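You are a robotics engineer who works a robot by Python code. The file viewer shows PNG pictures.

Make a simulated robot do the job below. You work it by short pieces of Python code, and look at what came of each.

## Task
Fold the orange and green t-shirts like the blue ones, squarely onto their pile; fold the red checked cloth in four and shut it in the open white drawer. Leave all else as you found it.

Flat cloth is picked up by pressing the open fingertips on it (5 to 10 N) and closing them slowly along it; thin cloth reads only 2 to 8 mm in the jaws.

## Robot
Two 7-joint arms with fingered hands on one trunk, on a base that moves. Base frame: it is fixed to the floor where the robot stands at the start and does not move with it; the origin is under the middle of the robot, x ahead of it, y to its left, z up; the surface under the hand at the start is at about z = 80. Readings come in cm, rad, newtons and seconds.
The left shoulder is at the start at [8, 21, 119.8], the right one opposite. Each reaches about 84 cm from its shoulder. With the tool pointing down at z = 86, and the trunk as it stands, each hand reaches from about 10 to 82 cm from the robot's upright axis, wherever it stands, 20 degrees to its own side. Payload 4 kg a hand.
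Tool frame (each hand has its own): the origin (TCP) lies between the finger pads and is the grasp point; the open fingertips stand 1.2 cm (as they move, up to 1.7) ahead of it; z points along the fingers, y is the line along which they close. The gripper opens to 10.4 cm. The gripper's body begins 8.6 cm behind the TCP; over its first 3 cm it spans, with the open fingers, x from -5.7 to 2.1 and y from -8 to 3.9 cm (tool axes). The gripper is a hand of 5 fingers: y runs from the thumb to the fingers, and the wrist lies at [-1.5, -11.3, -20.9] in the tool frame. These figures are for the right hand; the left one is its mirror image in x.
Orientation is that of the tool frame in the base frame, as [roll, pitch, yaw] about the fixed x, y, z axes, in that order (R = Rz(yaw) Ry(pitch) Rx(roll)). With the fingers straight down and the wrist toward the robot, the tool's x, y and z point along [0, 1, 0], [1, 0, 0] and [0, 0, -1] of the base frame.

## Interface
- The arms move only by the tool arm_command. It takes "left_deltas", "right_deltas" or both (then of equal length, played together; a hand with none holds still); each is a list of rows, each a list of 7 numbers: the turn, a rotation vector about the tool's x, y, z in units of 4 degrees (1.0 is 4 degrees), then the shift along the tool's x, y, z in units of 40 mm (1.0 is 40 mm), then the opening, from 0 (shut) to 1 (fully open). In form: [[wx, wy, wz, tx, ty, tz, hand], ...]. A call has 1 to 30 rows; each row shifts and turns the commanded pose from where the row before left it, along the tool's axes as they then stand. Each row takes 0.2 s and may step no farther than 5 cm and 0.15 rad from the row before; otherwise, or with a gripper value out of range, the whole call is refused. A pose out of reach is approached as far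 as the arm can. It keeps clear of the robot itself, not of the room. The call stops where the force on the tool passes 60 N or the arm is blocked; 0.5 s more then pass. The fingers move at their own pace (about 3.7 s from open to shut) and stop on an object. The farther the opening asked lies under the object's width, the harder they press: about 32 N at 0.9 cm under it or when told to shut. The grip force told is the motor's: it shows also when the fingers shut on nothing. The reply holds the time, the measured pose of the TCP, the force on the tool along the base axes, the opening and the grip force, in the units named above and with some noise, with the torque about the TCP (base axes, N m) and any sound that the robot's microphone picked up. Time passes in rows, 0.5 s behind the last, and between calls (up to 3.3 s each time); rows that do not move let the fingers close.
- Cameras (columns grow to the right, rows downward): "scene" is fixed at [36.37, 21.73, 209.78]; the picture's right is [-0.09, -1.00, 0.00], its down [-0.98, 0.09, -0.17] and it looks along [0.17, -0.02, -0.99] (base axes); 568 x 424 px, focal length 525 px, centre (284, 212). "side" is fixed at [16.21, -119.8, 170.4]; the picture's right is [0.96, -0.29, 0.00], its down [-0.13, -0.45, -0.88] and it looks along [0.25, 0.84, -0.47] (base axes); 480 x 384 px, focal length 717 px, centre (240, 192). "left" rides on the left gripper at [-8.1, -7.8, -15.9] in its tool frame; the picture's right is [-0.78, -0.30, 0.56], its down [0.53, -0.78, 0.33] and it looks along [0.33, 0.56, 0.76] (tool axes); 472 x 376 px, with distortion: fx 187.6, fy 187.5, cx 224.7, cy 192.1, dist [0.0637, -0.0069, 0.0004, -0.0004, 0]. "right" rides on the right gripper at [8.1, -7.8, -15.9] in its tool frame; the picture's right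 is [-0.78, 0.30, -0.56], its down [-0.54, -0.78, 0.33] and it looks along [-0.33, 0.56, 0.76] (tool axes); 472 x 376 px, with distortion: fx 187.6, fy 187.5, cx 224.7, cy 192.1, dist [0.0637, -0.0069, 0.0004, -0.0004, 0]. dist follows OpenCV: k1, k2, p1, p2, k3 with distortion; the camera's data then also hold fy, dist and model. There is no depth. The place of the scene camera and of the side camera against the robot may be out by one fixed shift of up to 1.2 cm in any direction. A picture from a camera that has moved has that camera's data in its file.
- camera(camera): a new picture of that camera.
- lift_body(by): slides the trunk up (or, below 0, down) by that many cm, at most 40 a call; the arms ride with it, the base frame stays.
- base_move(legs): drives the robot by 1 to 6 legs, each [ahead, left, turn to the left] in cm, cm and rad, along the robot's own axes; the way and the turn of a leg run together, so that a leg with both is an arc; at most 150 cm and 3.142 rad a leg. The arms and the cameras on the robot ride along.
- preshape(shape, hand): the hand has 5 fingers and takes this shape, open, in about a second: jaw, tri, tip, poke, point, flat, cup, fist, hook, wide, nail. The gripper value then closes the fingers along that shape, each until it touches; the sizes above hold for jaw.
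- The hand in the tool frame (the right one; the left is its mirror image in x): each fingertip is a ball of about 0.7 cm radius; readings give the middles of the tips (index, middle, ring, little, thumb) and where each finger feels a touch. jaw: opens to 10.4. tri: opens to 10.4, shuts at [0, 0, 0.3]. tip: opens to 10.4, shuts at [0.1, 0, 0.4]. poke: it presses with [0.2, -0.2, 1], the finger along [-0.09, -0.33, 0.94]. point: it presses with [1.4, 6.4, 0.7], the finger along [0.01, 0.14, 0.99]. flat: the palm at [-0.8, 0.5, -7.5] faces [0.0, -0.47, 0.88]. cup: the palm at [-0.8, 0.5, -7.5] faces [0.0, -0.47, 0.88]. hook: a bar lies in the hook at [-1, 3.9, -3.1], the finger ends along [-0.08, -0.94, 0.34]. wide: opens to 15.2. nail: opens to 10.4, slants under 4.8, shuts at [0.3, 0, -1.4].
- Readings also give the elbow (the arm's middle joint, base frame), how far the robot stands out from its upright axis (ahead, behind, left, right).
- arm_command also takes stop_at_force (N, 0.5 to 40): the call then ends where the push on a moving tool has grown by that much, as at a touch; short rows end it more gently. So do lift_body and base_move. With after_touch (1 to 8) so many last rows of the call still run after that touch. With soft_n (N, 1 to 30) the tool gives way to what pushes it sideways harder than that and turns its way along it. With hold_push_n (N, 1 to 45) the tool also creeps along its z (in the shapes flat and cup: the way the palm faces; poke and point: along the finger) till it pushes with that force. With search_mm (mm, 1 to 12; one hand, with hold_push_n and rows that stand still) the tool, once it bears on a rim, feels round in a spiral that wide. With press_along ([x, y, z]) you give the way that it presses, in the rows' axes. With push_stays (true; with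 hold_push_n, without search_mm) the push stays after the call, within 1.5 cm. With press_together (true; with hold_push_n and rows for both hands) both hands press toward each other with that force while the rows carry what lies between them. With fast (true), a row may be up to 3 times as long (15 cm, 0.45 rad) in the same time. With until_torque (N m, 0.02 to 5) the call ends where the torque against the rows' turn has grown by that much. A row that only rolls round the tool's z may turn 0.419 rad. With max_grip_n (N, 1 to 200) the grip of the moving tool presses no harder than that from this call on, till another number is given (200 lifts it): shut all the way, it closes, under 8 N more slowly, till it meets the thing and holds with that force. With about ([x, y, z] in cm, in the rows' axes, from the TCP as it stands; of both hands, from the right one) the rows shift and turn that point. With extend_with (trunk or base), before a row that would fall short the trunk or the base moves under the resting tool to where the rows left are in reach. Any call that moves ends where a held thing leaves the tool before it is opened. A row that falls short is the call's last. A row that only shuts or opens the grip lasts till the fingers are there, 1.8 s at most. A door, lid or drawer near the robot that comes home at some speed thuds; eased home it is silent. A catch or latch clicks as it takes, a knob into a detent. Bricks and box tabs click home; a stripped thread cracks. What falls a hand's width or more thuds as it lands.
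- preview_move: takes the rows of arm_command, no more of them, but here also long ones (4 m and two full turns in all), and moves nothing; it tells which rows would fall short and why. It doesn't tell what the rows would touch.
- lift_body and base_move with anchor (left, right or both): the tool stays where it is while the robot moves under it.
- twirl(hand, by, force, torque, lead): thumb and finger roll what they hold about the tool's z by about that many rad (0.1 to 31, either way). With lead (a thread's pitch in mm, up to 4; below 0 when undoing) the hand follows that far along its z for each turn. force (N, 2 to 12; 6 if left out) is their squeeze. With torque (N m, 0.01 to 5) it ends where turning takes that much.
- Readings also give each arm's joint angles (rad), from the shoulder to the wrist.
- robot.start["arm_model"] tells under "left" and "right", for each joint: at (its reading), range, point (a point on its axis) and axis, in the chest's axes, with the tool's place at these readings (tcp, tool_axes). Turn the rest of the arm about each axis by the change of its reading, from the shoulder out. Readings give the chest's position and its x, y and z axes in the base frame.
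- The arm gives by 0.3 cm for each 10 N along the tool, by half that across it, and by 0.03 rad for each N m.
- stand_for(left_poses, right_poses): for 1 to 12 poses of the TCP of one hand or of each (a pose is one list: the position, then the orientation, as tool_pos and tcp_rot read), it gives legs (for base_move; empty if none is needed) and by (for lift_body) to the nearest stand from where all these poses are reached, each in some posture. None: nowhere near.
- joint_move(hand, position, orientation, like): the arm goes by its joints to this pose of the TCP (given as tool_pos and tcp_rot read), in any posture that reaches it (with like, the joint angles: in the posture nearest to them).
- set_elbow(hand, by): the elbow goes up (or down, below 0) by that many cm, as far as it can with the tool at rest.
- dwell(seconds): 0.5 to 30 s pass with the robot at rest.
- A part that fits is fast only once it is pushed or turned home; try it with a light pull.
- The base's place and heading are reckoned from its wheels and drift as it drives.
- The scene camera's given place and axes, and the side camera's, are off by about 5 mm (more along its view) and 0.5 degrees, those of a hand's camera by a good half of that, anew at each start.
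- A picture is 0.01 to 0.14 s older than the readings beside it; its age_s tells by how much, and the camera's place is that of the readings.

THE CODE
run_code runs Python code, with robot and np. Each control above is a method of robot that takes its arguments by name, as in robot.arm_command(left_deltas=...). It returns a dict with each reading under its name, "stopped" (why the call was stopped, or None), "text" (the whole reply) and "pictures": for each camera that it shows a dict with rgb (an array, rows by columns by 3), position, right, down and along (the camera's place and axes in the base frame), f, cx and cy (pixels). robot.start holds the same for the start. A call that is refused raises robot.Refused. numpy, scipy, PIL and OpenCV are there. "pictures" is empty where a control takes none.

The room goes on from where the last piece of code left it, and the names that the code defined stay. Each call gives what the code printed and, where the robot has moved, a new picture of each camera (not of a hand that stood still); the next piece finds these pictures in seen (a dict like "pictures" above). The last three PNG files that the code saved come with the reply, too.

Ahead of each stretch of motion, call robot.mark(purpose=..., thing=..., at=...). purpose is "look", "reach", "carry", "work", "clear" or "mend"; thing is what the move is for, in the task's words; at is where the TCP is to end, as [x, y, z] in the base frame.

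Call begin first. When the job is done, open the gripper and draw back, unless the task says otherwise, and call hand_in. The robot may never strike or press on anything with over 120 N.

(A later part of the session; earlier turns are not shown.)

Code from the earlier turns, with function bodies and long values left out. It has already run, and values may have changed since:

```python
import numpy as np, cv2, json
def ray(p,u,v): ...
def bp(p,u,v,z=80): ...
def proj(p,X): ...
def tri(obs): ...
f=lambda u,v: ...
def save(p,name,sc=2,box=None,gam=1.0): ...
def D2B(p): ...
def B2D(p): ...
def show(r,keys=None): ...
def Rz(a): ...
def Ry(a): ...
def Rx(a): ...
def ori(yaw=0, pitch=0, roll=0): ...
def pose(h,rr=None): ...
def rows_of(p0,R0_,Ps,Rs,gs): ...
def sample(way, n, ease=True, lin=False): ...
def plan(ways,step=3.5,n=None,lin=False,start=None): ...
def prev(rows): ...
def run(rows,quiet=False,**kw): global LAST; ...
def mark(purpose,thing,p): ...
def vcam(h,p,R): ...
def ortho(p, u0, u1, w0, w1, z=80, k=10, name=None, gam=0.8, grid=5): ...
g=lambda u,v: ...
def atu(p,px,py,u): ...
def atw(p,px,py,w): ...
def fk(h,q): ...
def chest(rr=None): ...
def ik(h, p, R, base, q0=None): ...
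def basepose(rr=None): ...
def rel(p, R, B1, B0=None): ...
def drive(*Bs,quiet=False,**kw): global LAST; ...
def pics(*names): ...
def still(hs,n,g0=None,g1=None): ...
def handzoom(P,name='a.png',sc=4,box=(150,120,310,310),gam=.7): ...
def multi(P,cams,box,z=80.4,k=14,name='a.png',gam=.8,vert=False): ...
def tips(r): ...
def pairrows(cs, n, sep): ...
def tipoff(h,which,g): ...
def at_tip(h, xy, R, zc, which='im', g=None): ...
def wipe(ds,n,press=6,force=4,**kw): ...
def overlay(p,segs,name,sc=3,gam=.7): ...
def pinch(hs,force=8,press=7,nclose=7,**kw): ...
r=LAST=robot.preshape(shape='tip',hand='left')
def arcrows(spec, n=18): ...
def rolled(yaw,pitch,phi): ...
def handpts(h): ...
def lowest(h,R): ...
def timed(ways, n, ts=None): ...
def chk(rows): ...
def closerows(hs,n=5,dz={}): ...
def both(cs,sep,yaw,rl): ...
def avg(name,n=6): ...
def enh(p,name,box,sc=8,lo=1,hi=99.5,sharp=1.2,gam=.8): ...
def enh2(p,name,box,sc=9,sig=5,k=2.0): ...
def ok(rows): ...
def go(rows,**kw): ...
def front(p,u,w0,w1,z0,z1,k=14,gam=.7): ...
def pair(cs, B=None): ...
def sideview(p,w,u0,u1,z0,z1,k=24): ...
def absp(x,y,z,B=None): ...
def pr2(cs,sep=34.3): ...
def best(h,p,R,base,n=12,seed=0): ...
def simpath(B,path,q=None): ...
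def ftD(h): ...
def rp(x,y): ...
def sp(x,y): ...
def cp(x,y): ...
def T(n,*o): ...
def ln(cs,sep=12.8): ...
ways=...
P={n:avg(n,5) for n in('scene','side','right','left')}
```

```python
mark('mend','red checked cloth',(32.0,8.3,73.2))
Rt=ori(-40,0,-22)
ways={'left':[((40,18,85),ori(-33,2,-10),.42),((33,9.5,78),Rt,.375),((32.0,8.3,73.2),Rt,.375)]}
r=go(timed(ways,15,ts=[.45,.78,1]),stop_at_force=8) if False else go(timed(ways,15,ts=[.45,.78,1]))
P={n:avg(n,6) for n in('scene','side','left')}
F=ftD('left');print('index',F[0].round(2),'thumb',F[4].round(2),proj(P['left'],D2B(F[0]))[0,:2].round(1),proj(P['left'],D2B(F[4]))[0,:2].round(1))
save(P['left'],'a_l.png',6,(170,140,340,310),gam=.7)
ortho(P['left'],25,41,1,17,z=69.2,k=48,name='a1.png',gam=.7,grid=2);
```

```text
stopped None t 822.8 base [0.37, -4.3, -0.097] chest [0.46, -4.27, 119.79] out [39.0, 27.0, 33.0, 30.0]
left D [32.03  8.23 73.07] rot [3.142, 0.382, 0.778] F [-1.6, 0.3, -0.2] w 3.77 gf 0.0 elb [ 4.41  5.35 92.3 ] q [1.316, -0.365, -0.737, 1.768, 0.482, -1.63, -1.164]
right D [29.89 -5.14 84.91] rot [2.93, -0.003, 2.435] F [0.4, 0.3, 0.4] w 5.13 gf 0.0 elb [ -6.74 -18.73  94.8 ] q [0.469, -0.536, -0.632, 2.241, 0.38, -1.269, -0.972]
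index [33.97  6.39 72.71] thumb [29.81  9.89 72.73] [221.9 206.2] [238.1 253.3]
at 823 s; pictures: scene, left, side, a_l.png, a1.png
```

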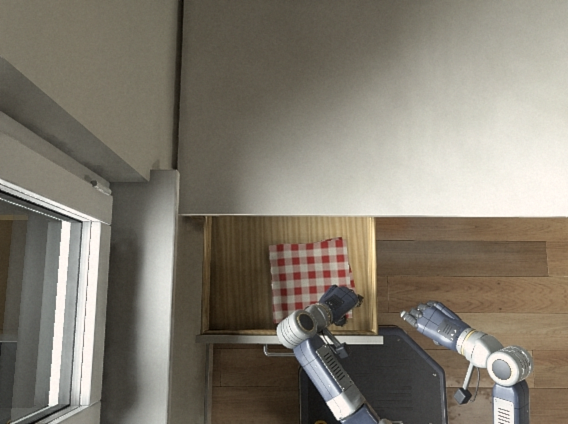

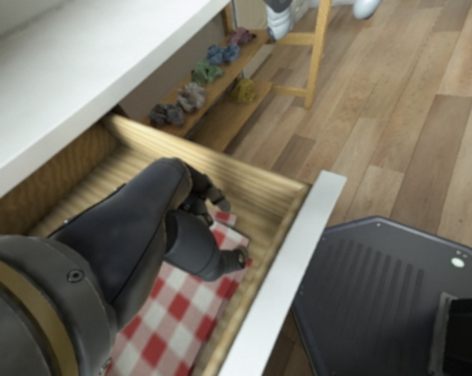

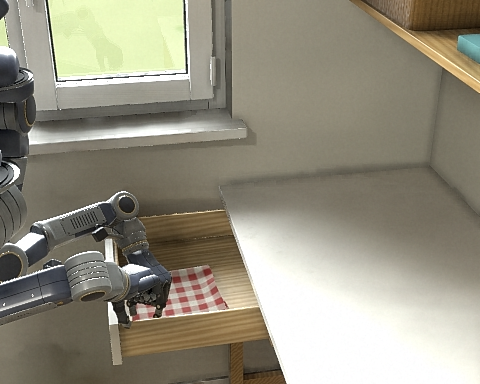

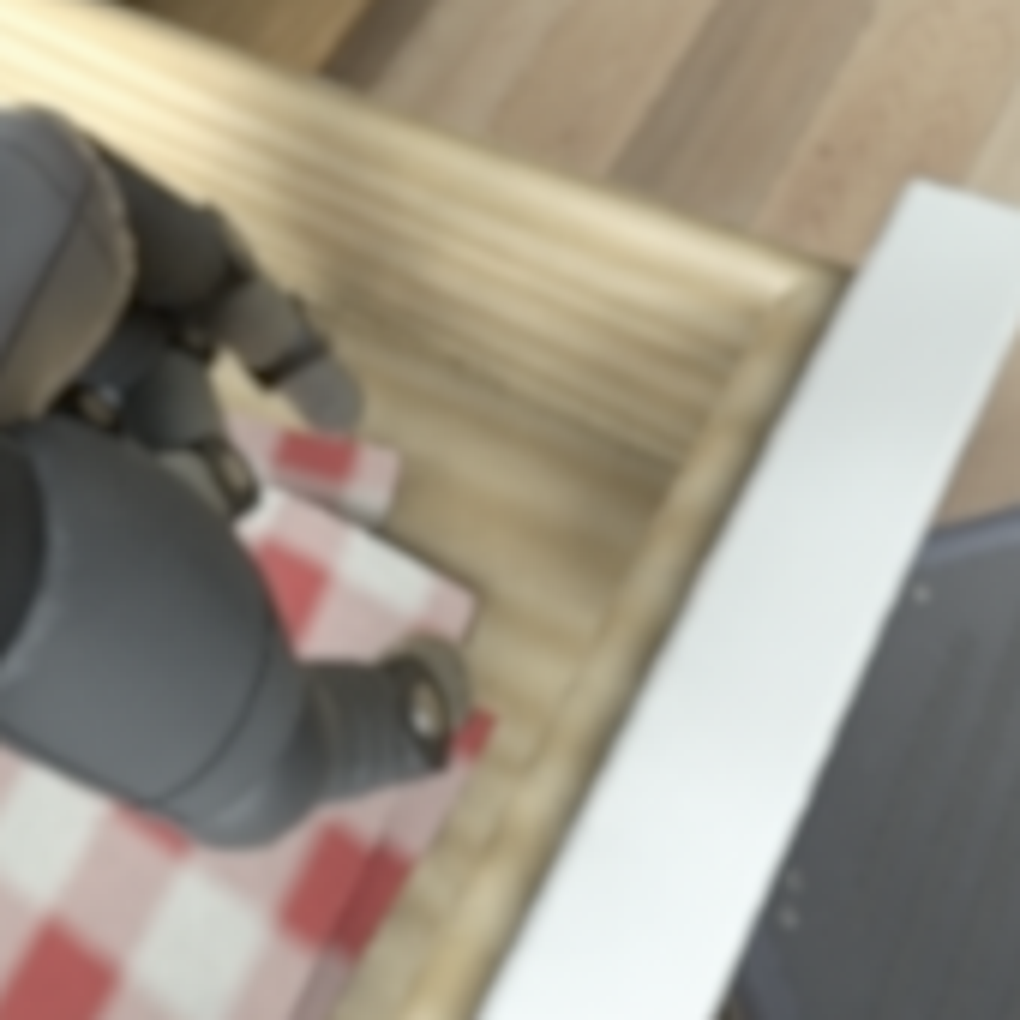

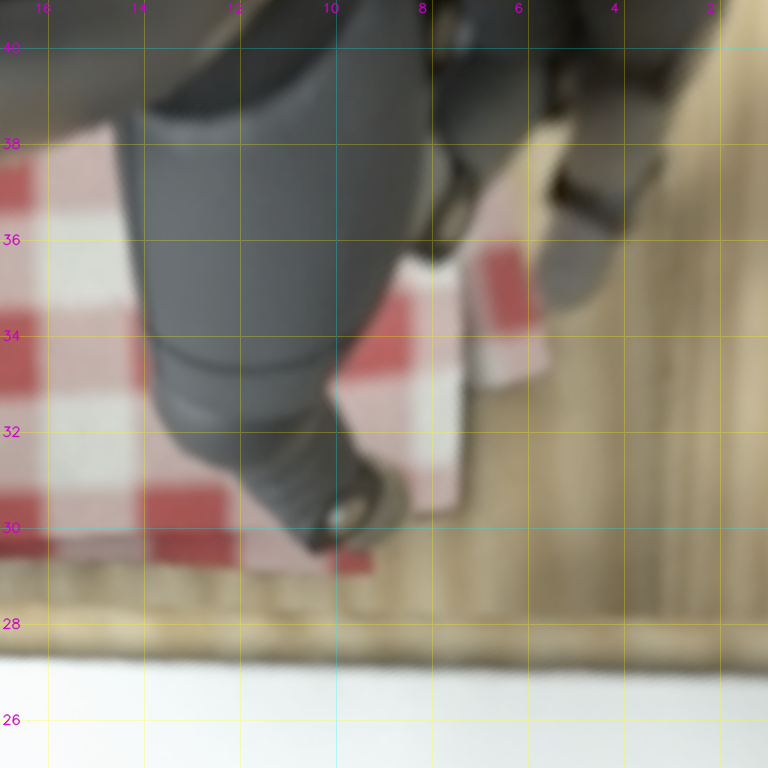

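```python
mark('mend','red checked cloth',(31.4,8.9,69.6))
go(timed({'left':[((32.25,8.3,70.5),Rt,.375)]},4),quiet=True)
p,R=pose('left');dn=[float(x) for x in R.T@np.array([0,0,-1.])]
r=run({'left':[[0,0,0,0,0,0,.375]]*6},hold_push_n=5,press_along=dn)
P={n:avg(n,4) for n in('left',)}
F=ftD('left');print('index',F[0].round(2),'thumb',F[4].round(2));print([ (k,v) for k,v in LAST.items() if 'touch' in k])
save(P['left'],'a_l.png',6,(170,140,340,310),gam=.7)
```

```text
stopped None t 825.5 base [0.37, -4.3, -0.097] chest [0.47, -4.26, 119.79] out [39.0, 27.0, 33.0, 30.0]
left D [32.25  8.32 69.88] rot [3.142, 0.382, 0.778] F [-1.1, -1.0, 0.3] w 3.77 gf 0.0 elb [ 4.55  5.96 92.1 ] q [1.309, -0.344, -0.719, 1.655, 0.497, -1.548, -1.218]
right D [29.89 -5.13 84.91] rot [2.93, -0.003, 2.435] F [0.4, 0.3, 0.4] w 5.13 gf 0.1 elb [ -6.74 -18.73  94.8 ] q [0.469, -0.536, -0.632, 2.241, 0.38, -1.269, -0.972]
index [34.19  6.48 69.52] thumb [30.03  9.98 69.54]
[]
at 826 s; pictures: scene, left, side, a_l.png
```

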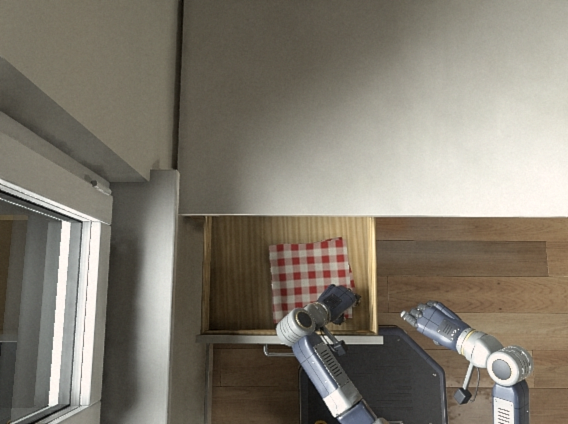

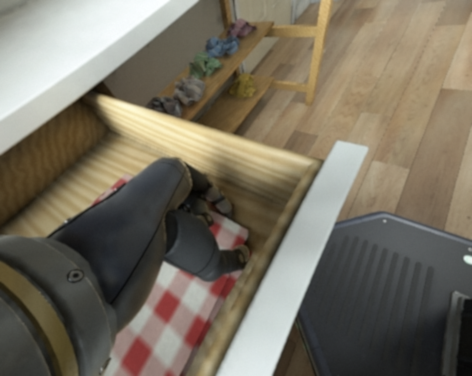

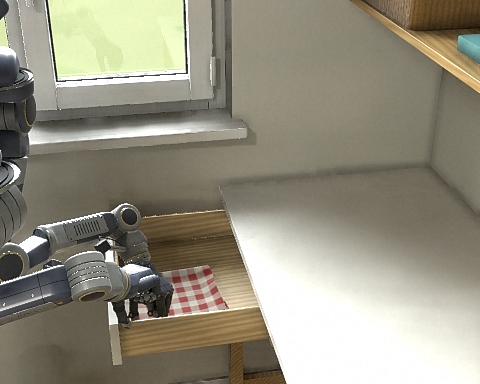

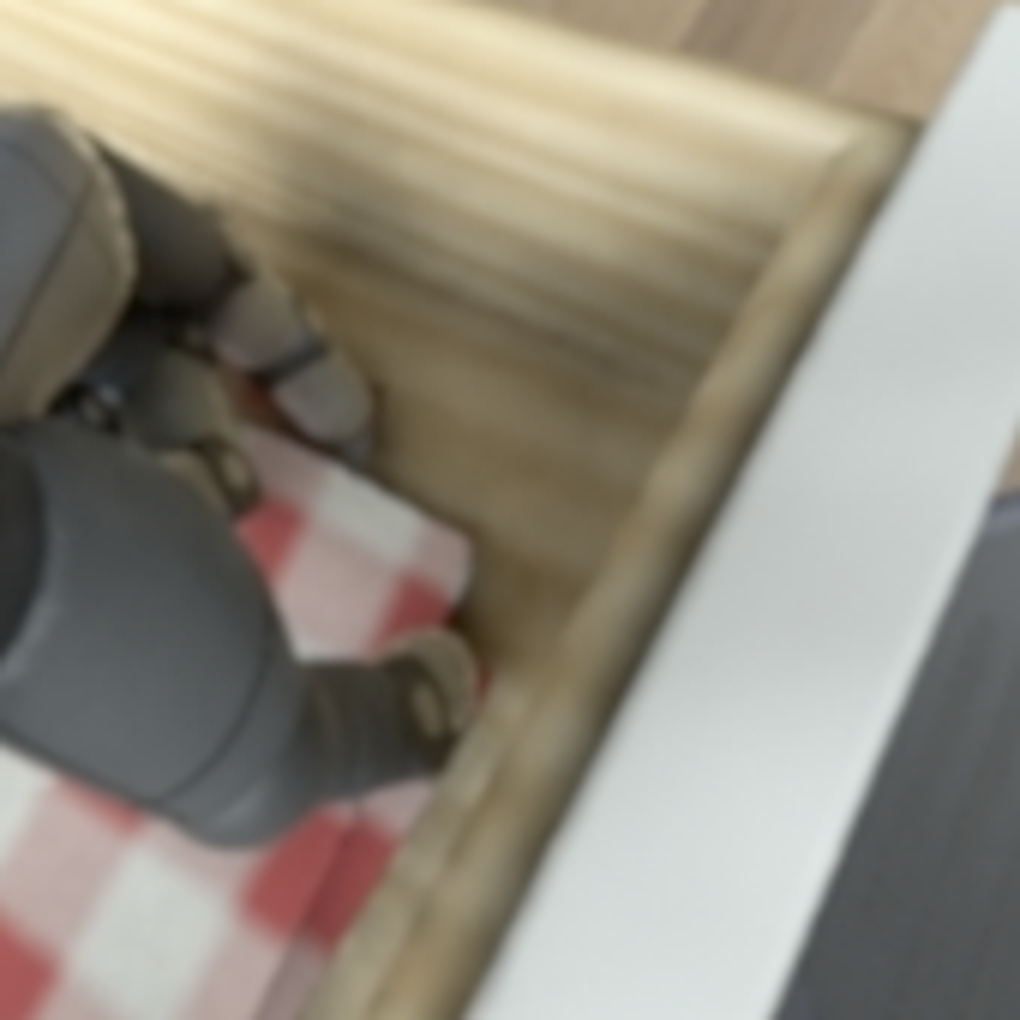

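```python
r=run({'left':[[0,0,0,0,0,0,.375]]*6},hold_push_n=7,press_along=dn,quiet=True)
print(pose('left')[0],r['left_force'],[l for l in r['text'].split('\n') if 'touch' in l])
if r['left_force'][2]>4:
    p,R=pose('left');n=8
    t=R.T@np.array([-0.85,0.6,0])/4/n
    r=run({'left':[[0,0,0,*map(float,t),float(g)] for g in np.linspace(.375,.17,n+1)[1:]]+[[0,0,0,0,0,0,.17]]*2},hold_push_n=7,press_along=dn)
P={n:avg(n,4) for n in('left','scene')}
F=ftD('left');print('index',F[0].round(2),'thumb',F[4].round(2))
save(P['left'],'a_l.png',6,(170,140,340,310),gam=.7)
save(P['scene'],'a_s.png',8,(250,215,390,345),gam=.6)
```

```text
[32.25  8.38 69.49] [-1.1, -0.3, 4.0] ['left_touch: [-, -, -, -, [0.4, -1.92, 0.98]]']
index [33.51  7.04 69.37] thumb [30.79  9.38 69.32]
at 827 s; pictures: scene, left, side, a_l.png, a_s.png
```

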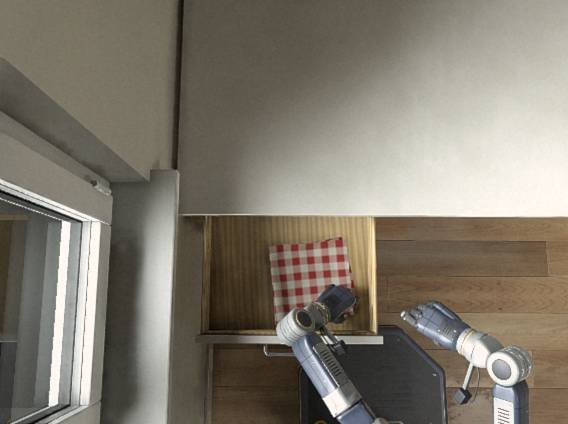

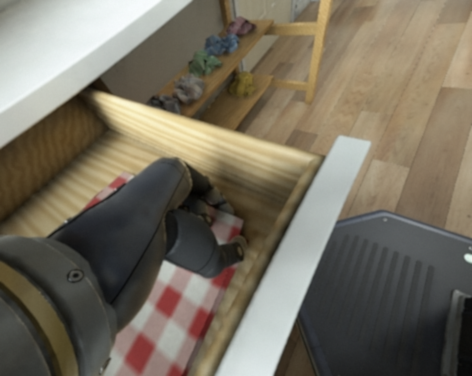

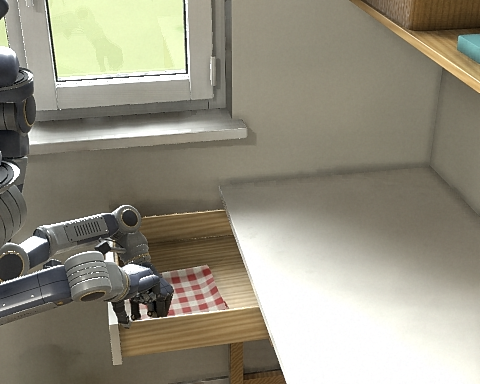

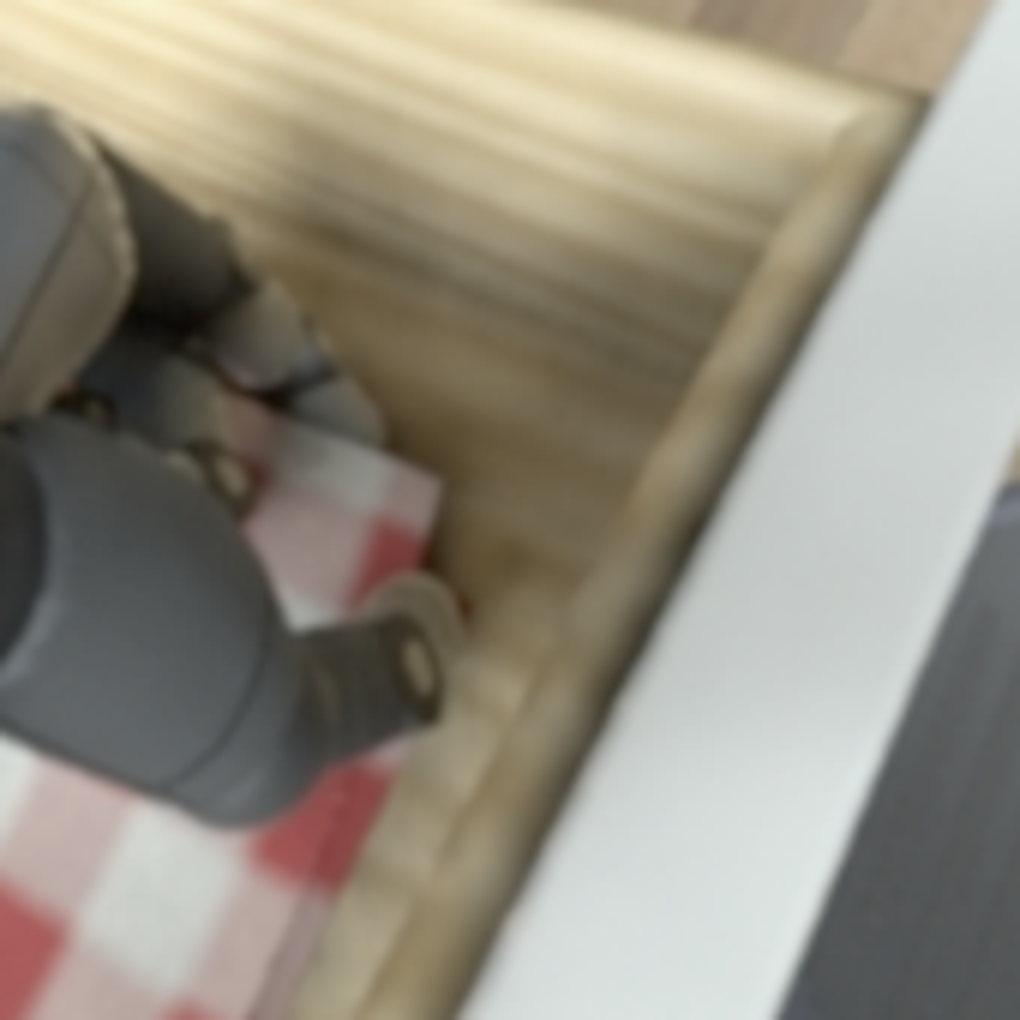

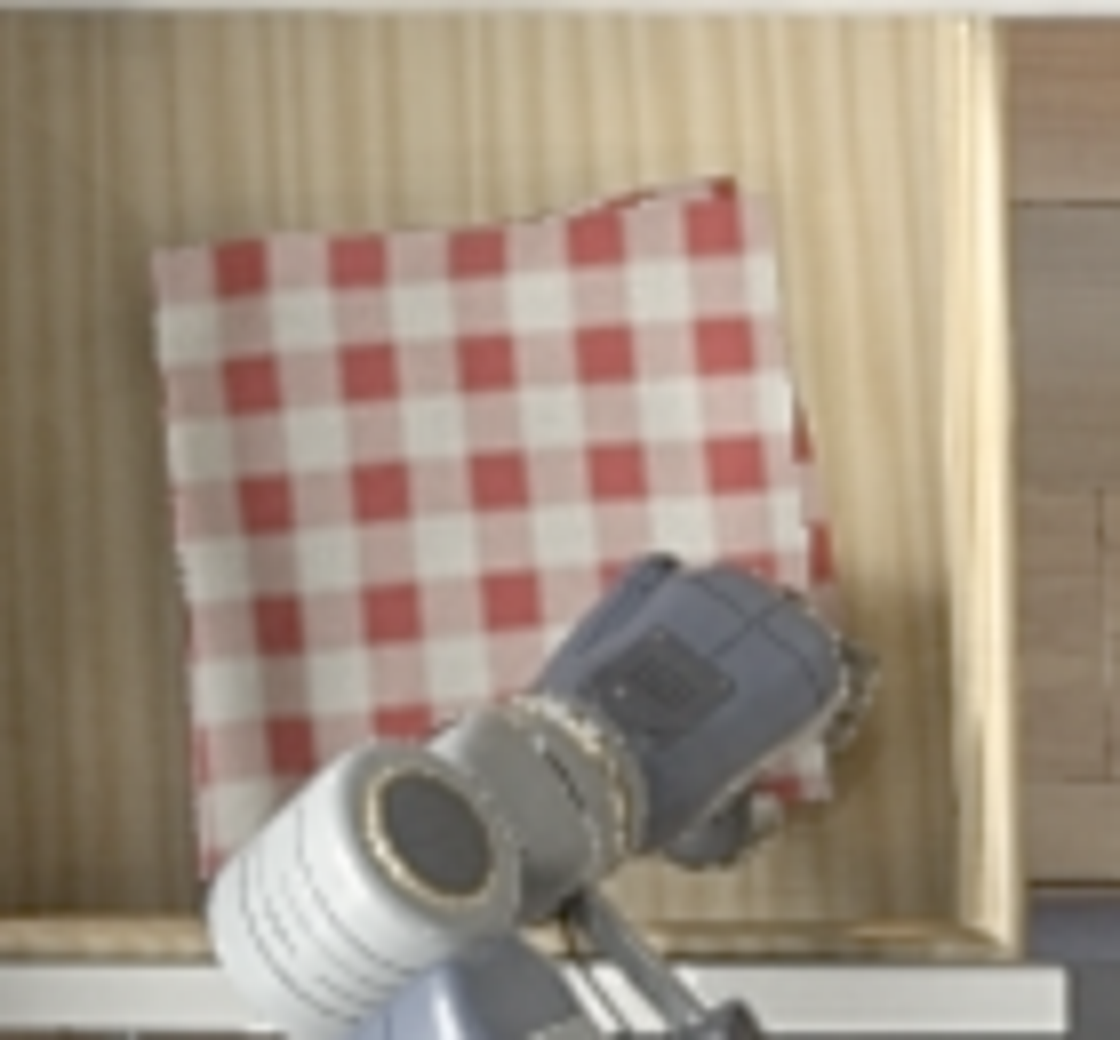

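```python
print(LAST['left_grip_width'],LAST['left_grasp_force'])
p,R=pose('left')
R2=ori(-42,-6,-22)
rows=timed({'left':[((p[0],p[1],p[2]-.15),R2,.23)]},3)
rows['left']=[r_[:6]+[.23] for r_ in rows['left']]+[[0,0,0,0,0,0,.23]]*3
r=run(rows,hold_push_n=7,press_along=dn,quiet=True)
print(pose('left')[0],r['left_force'],r['left_grip_width'],[l for l in r['text'].split('\n') if 'left_touch' in l])
F=ftD('left');print('index',F[0].round(2),'thumb',F[4].round(2))
P={n:avg(n,4) for n in('left','scene')}
save(P['left'],'a_l.png',6,(170,140,340,310),gam=.7)
```

```text
3.2 2.4
[32.32  8.34 69.44] [-1.1, 0.0, 8.7] 1.51 ['left_touch: [[0.35, 0.78, 0.91], -, -, -, -]']
index [32.79  7.52 69.21] thumb [31.24  8.99 69.42]
at 829 s; pictures: scene, left, side, a_l.png
```

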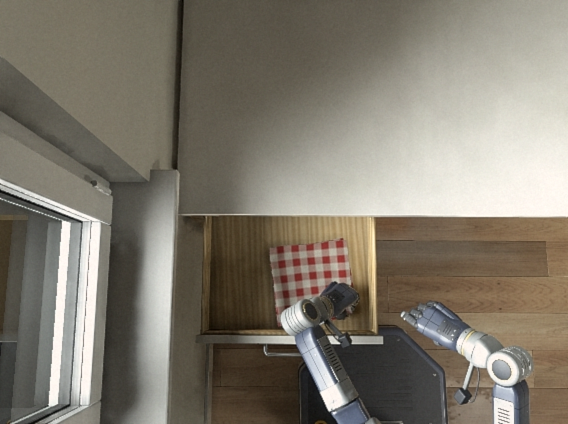

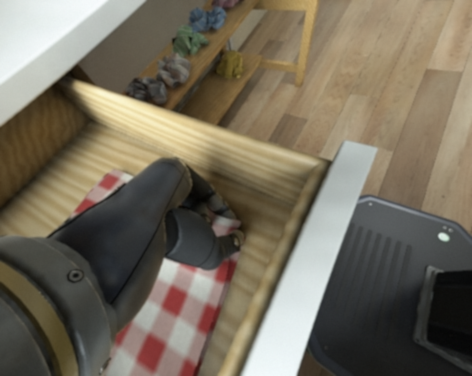

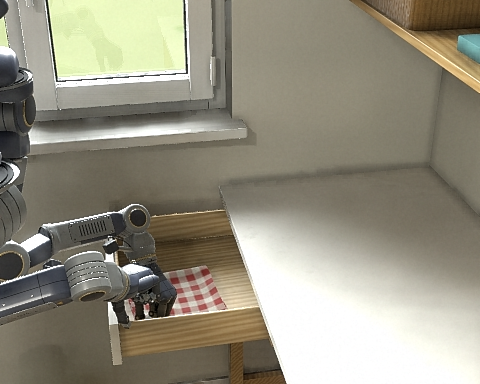

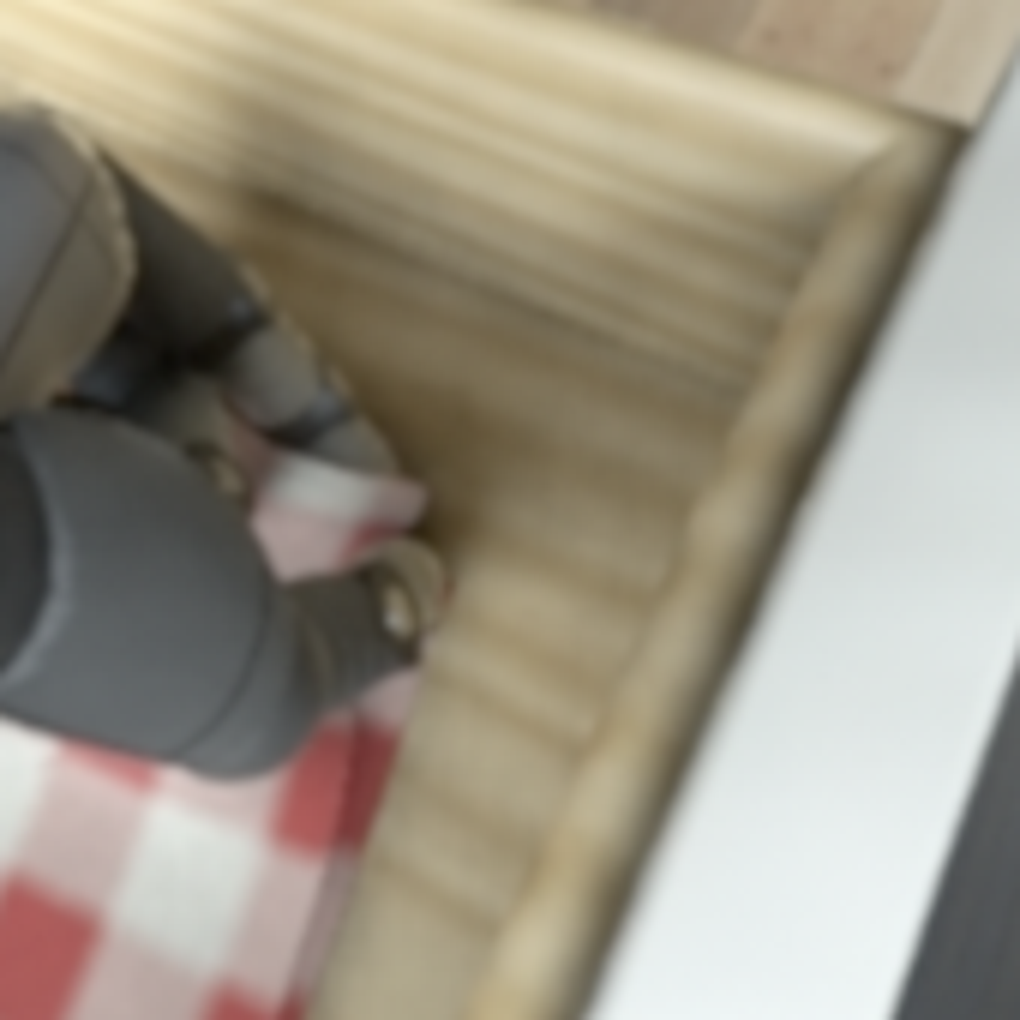

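```python
mark('clear','red checked cloth',(26,-1,82))
p,R=pose('left')
ways={'left':[((p[0],p[1],p[2]+.8),R2,.23),((p[0]+.3,p[1]-.3,p[2]+1.4),R2,.36),((p[0]+.4,p[1]-.3,p[2]+5),ori(-42,-3,-22),.4),((33,11,81),ori(-40,0,-16),.4),((38,30,86),ori(-20,5,-4),.4)]}
mark('clear','red checked cloth',(38,30,86))
r=go(timed(ways,22,ts=[.12,.3,.48,.68,1]))
P={n:avg(n,5) for n in('scene','side','right','left')}
save(P['scene'],'a_s.png',8,(250,215,390,345),gam=.6)
save(P['right'],'a_r.png',8,(125,95,255,215),gam=.6)
multi(P,['scene','left','right'],(24,56,0,36),69.8,14,'a_multi.png',gam=.6)
```

```text
stopped None t 834.0 base [0.37, -4.3, -0.097] chest [0.48, -4.21, 119.8] out [42.0, 27.0, 47.0, 30.0]
left D [38.04 29.95 85.81] rot [3.058, 0.068, 1.117] F [-1.1, -2.0, -1.1] w 4.25 gf 0.0 elb [ 8.06 19.56 89.9 ] q [1.424, 0.143, -0.62, 1.941, 0.771, -1.702, -0.88]
right D [29.9  -5.1  84.91] rot [2.932, -0.002, 2.435] F [0.4, 0.1, 0.2] w 5.13 gf 0.0 elb [ -6.74 -18.73  94.9 ] q [0.469, -0.536, -0.632, 2.241, 0.38, -1.269, -0.972]
at 834 s; pictures: scene, left, side, a_s.png, a_r.png, a_multi.png
```

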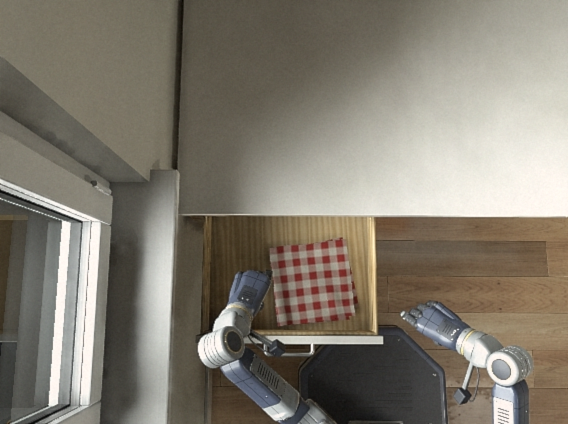

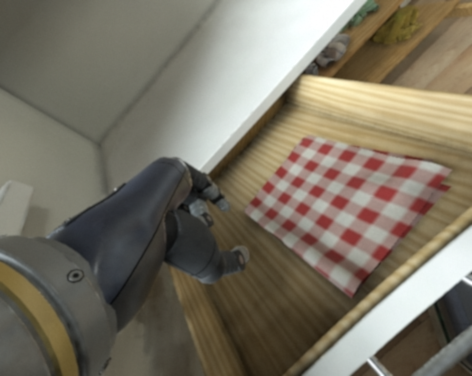

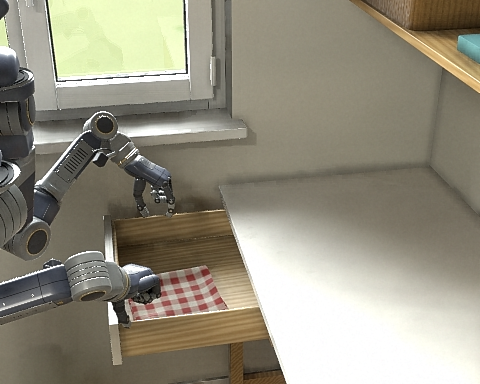

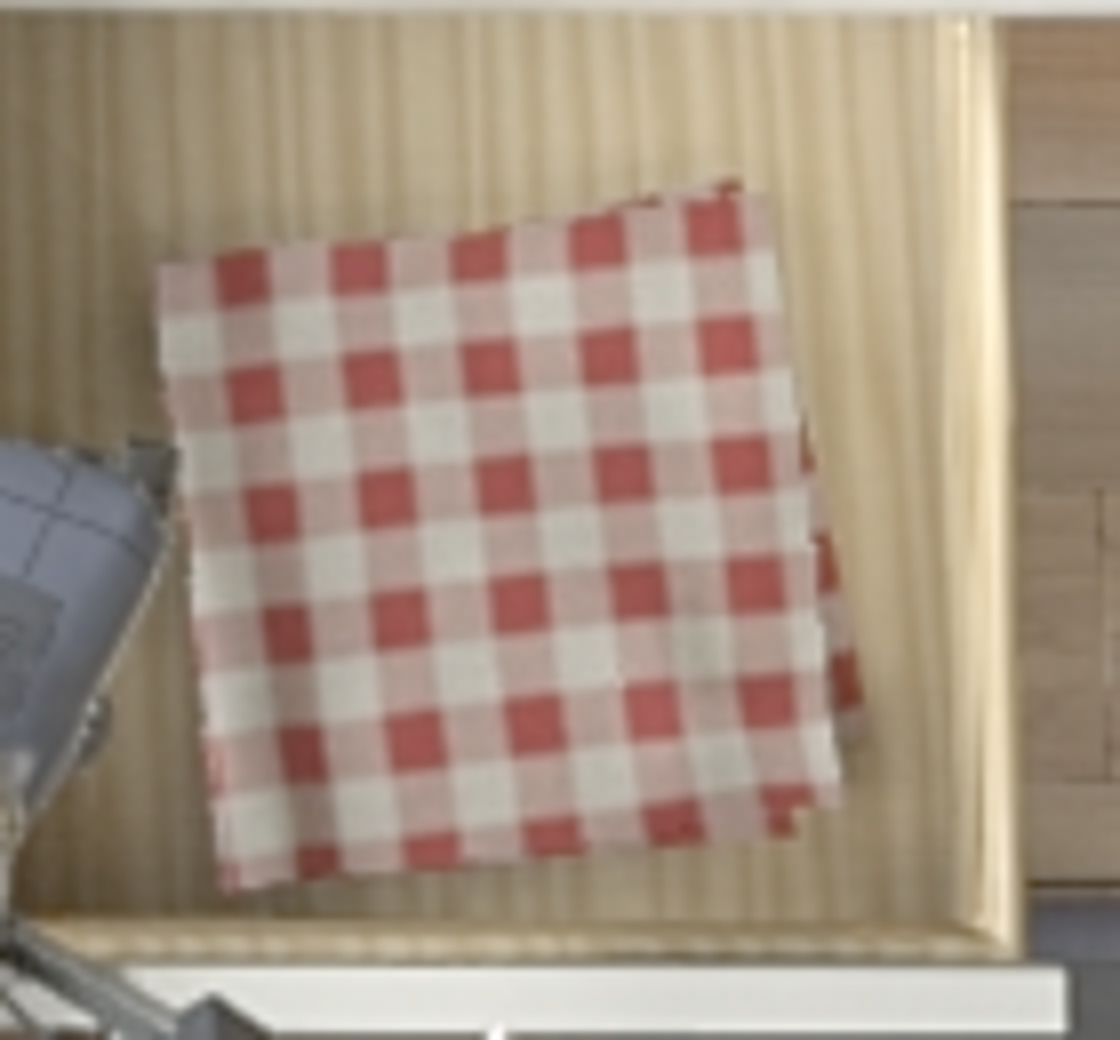

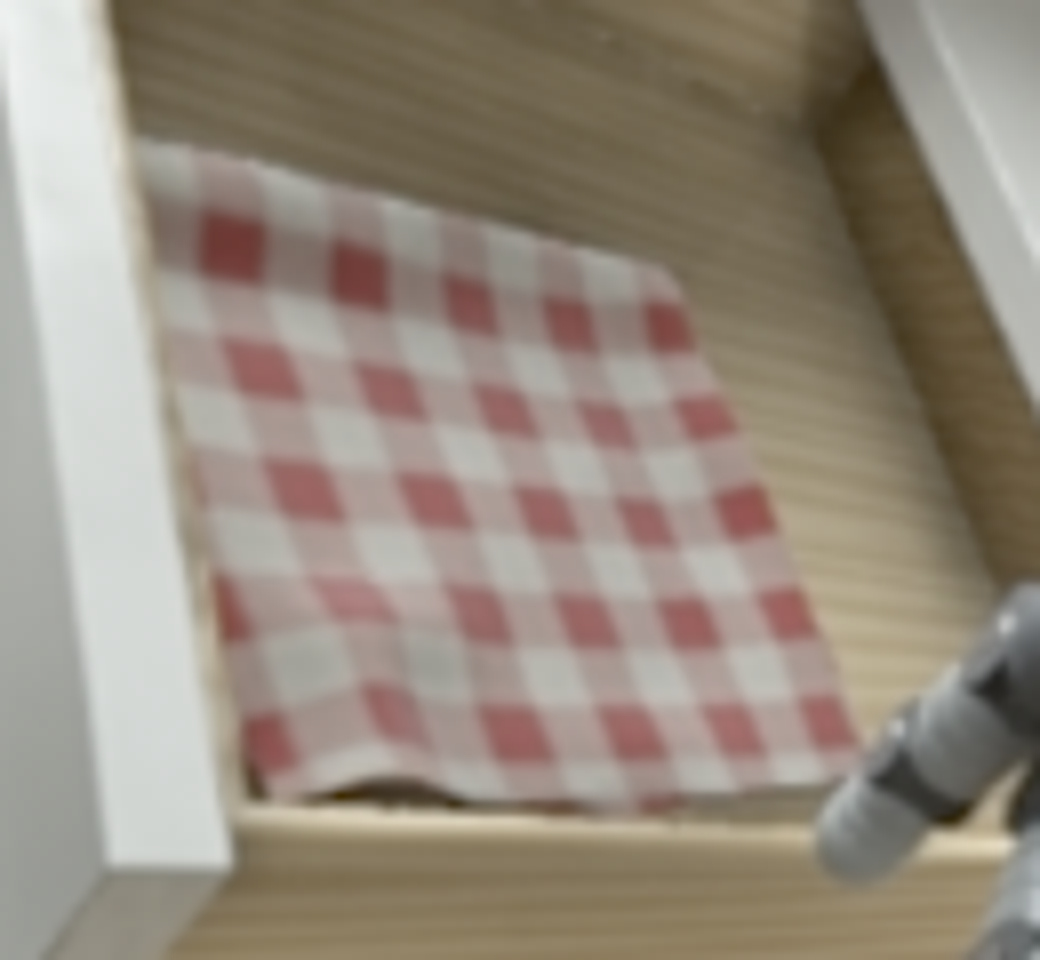

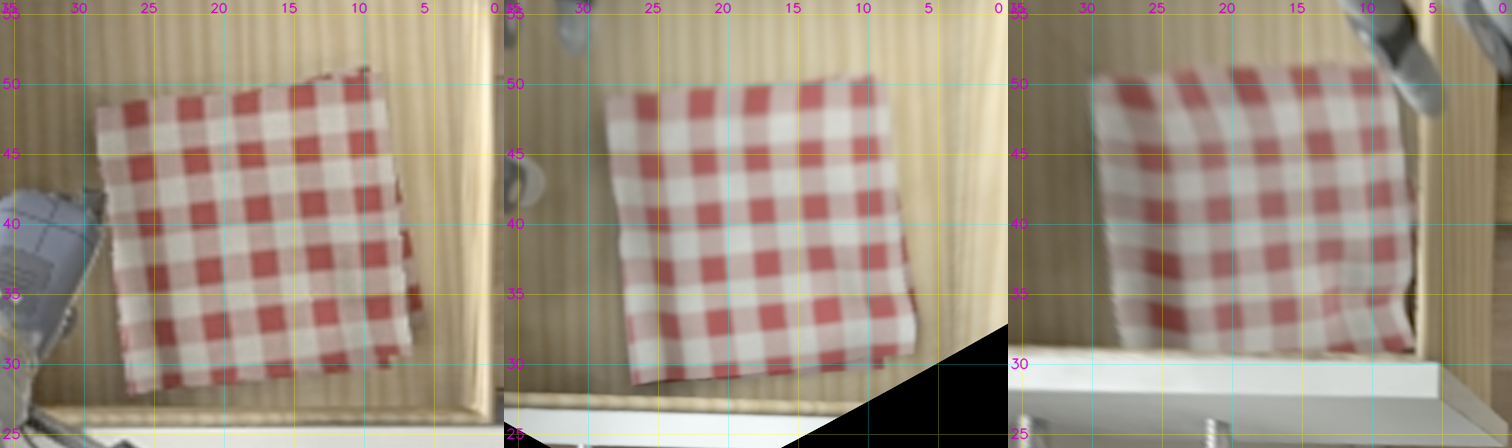

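```python
mark('reach','white drawer',(20.6,14,71.8))
ways={'right':[((21.5,-1,83),ori(48,26),.3),((18.5,8,76),ori(40,40),.1),((20.6,14,71.8),ori(32,46),0.)]}
rows=timed(ways,14,ts=[.36,.7,1])
print(ok(rows))
q=None
for p,R in[((20.6,14,71.8),ori(32,46)),((35,14,71.8),ori(22,46)),((50,14,71.8),ori(15,46)),((56,14,71.8),ori(15,46))]:
    q,e,pts=ik('right',p,R,(*basepose(),119.8),q);print(p,round(e,2),q.round(2),pts[3].round(0),pts[5].round(0))
```

```text
True
(20.6, 14, 71.8) 0.01 [ 0.33 -0.62 -1.07  1.08  0.2   0.77 -0.67] [ -9. -21.  96.] [ 2.  1. 78.]
(35, 14, 71.8) 0.0 [ 0.87 -0.55 -1.33  0.97  0.15  0.66 -0.65] [ -3. -14.  94.] [14.  4. 78.]
(50, 14, 71.8) 0.0 [ 1.66 -0.64 -1.71  0.61 -0.12  0.66 -0.55] [ 8. -8. 96.] [28.  7. 78.]
(56, 14, 71.8) 1.61 [ 1.85 -0.74 -1.57  0.54 -0.52  0.61 -0.41] [12. -5. 98.] [33.  6. 79.]
at 834 s; pictures: scene, side
```

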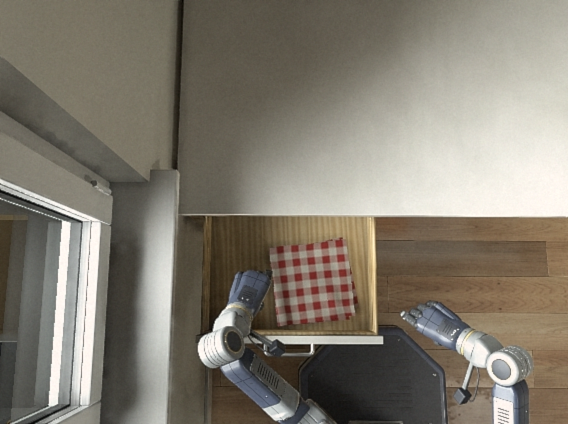

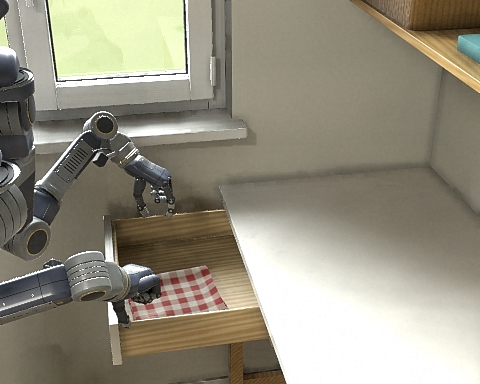

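```python
W=[((21.5,-1,83),ori(48,24),.3),((18.8,8,76.5),ori(38,36),.1),((20.8,13.5,73),ori(28,40),0.)]
full=timed({'right':W+[((38,13.5,73),ori(17,39),0.),((56,13.5,73),ori(10,38),0.)]},30,ts=[.16,.32,.45,.72,1])
rr=robot.preview_move(right_deltas=full['right']);print(rr['text'][:400])
if ok(full):
    mark('reach','white drawer',(20.8,13.5,73))
    r=go(timed({'right':W},15,ts=[.36,.7,1]))
    P={n:avg(n,2) for n in('scene','side','right')}
    save(P['side'],'a_sd.png',5,(0,200,220,384))
```

```text
every row is in reach
right fingertips at the last pose, as now bent (base frame): [[59.9, 8.3, 74.8], [53.9, 7.1, 76.5], [53.3, 5.3, 77.0], [52.9, 4.2, 77.5], [54.6, 7.9, 70.8]]
stopped None t 837.5 base [0.37, -4.3, -0.097] chest [0.45, -4.17, 119.84] out [42.0, 27.0, 47.0, 28.0]
left D [38.01 29.95 85.81] rot [3.058, 0.066, 1.117] F [-1.5, -0.9, -2.0] w 4.25 gf 0.0 elb [ 8.07 19.46 89.9 ] q [1.424, 0.141, -0.62, 1.941, 0.77, -1.7, -0.881]
right D [20.87 13.49 73.03] rot [2.438, 0.004, 1.96] F [-1.9, -0.4, -1.0] w 0.0 gf 2.9 elb [ -5.64 -24.86  93.4 ] q [0.159, -0.475, -1.281, 1.199, 0.934, 0.829, -1.148]
at 837 s; pictures: scene, right, side, a_sd.png
```

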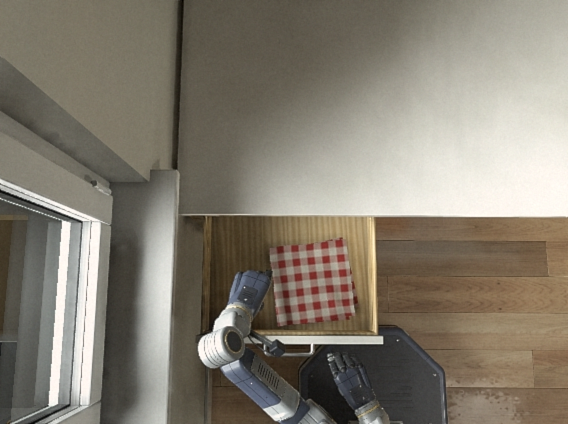

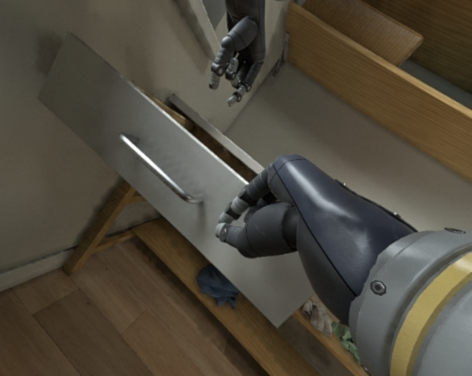

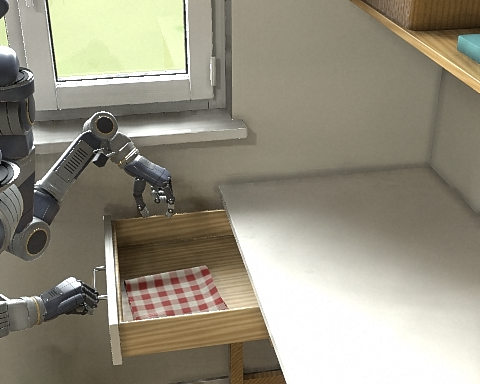

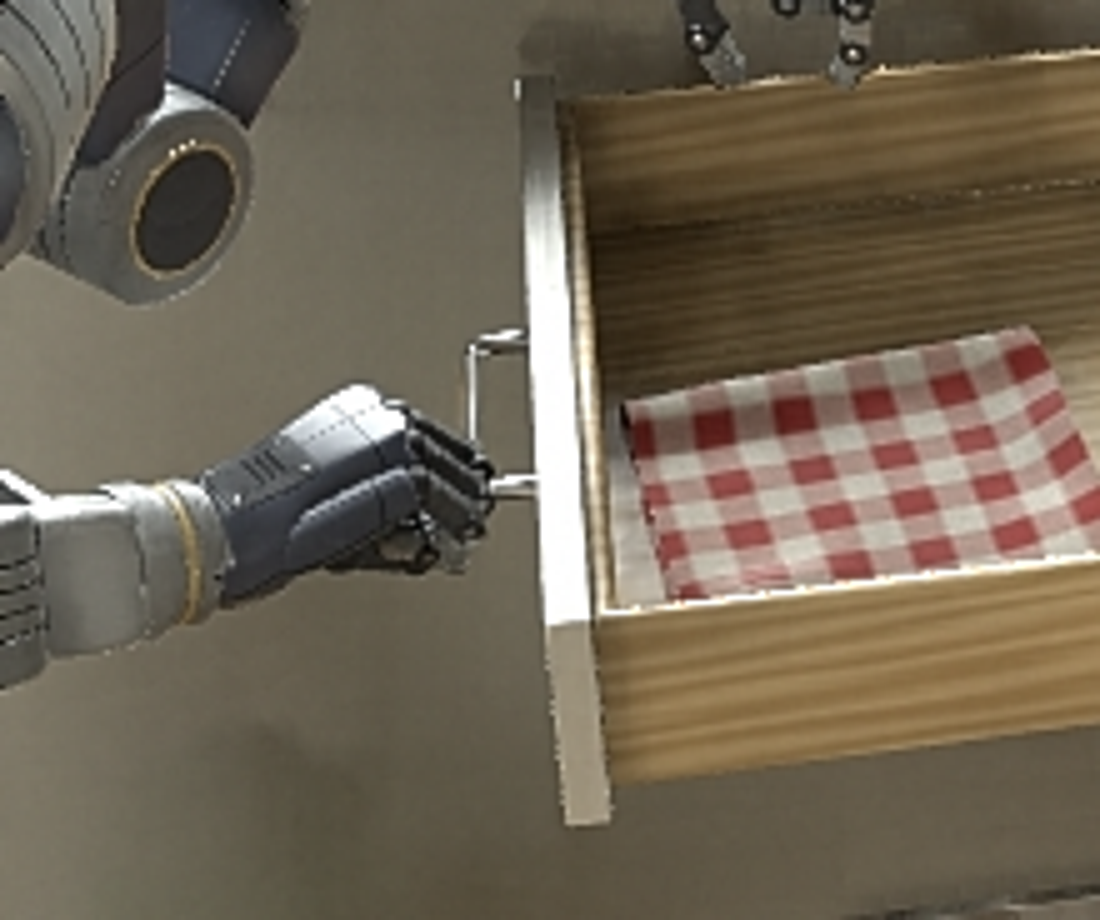

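```python
W=[((22.8,13.5,71.6),ori(24,42),0.),((35,13.5,71.5),ori(17,42),0.),((47,13.5,71.5),ori(12,42),0.)]
full=timed({'right':W+[((55.5,13.5,71.5),ori(10,42),0.)]},30,ts=[.14,.48,.8,1])
if ok(full):
    mark('work','white drawer',(47,13.5,71.5))
    r=go(timed({'right':W},30,ts=[.16,.58,1]))
    print(r['text'][-300:])
    P={n:avg(n,2) for n in('scene','side','right')}
    save(P['side'],'a_sd.png',5,(100,200,320,384))
```

```text
NOT OK right hand would fall short: row 29, 30 (row 29: joint 1 at its end (1 is at the shoulder); short by 0.5 cm and 0.0 rad; another posture of the arm reaches the last pose; with extend_with the robot looks for a place from which the rows are in reach)
right fingertips at the last pose, as now bent (base frame): [[57.2, 8.5, 71.4], [53.1, 7.2, 74.7], [52.4, 5.4, 75.2], [52.0, 4.3, 75.6], [56.3, 8.3, 70.9]]
right 30 max rot 0.017885496200118034 max step 1.5135915646859672
at 837 s; pictures: scene, side
```

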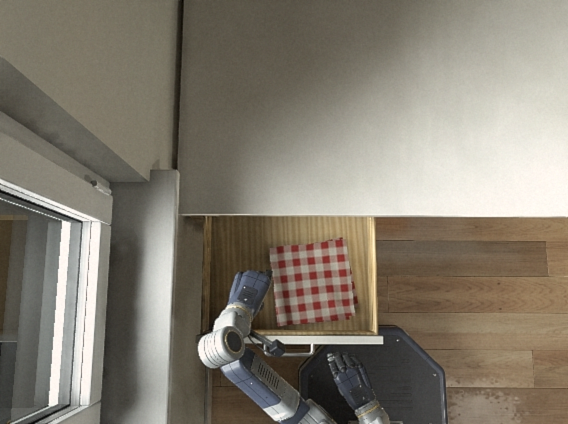

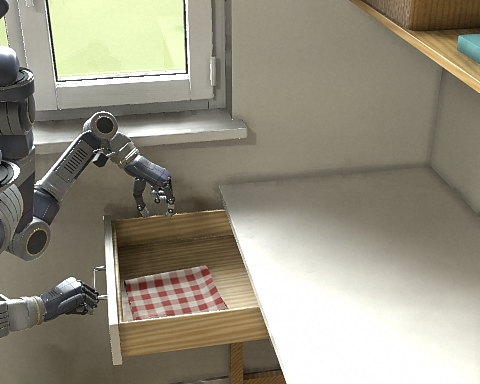

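```python
W=[((22.6,11.8,72),ori(24,41),0.),((35,11.7,71.9),ori(17,41),0.),((47,11.7,71.9),ori(12,41),0.)]
full=timed({'right':W+[((55.5,11.7,71.9),ori(10,41),0.)]},30,ts=[.14,.48,.8,1])
if ok(full):
    mark('work','white drawer',(47,11.7,71.9))
    r=go(timed({'right':W},30,ts=[.16,.58,1]))
    print([l for l in r['text'].split('\n') if 'right_touch' in l or 'sound' in l])
    P={n:avg(n,2) for n in('scene','side','right')}
    save(P['side'],'a_sd.png',5,(100,200,320,384))
```

```text
stopped None t 844.0 base [0.37, -4.3, -0.097] chest [0.49, -4.14, 119.8] out [48.0, 27.0, 47.0, 29.0]
left D [38.04 29.96 85.79] rot [3.058, 0.066, 1.117] F [-1.2, -0.8, -1.3] w 4.25 gf 0.0 elb [ 8.07 19.46 89.9 ] q [1.424, 0.141, -0.62, 1.943, 0.77, -1.702, -0.88]
right D [46.91 11.86 71.75] rot [2.428, 0.004, 1.691] F [-5.8, 2.5, -0.1] w 0.06 gf 2.8 elb [  5.04 -12.68  92.8 ] q [1.428, -0.469, -1.904, 0.859, 0.675, 0.585, -0.99]
['right_touch: [-, [-1.35, 3.45, -2.44], -, -, -]']
at 844 s; pictures: scene, right, side, a_sd.png
```

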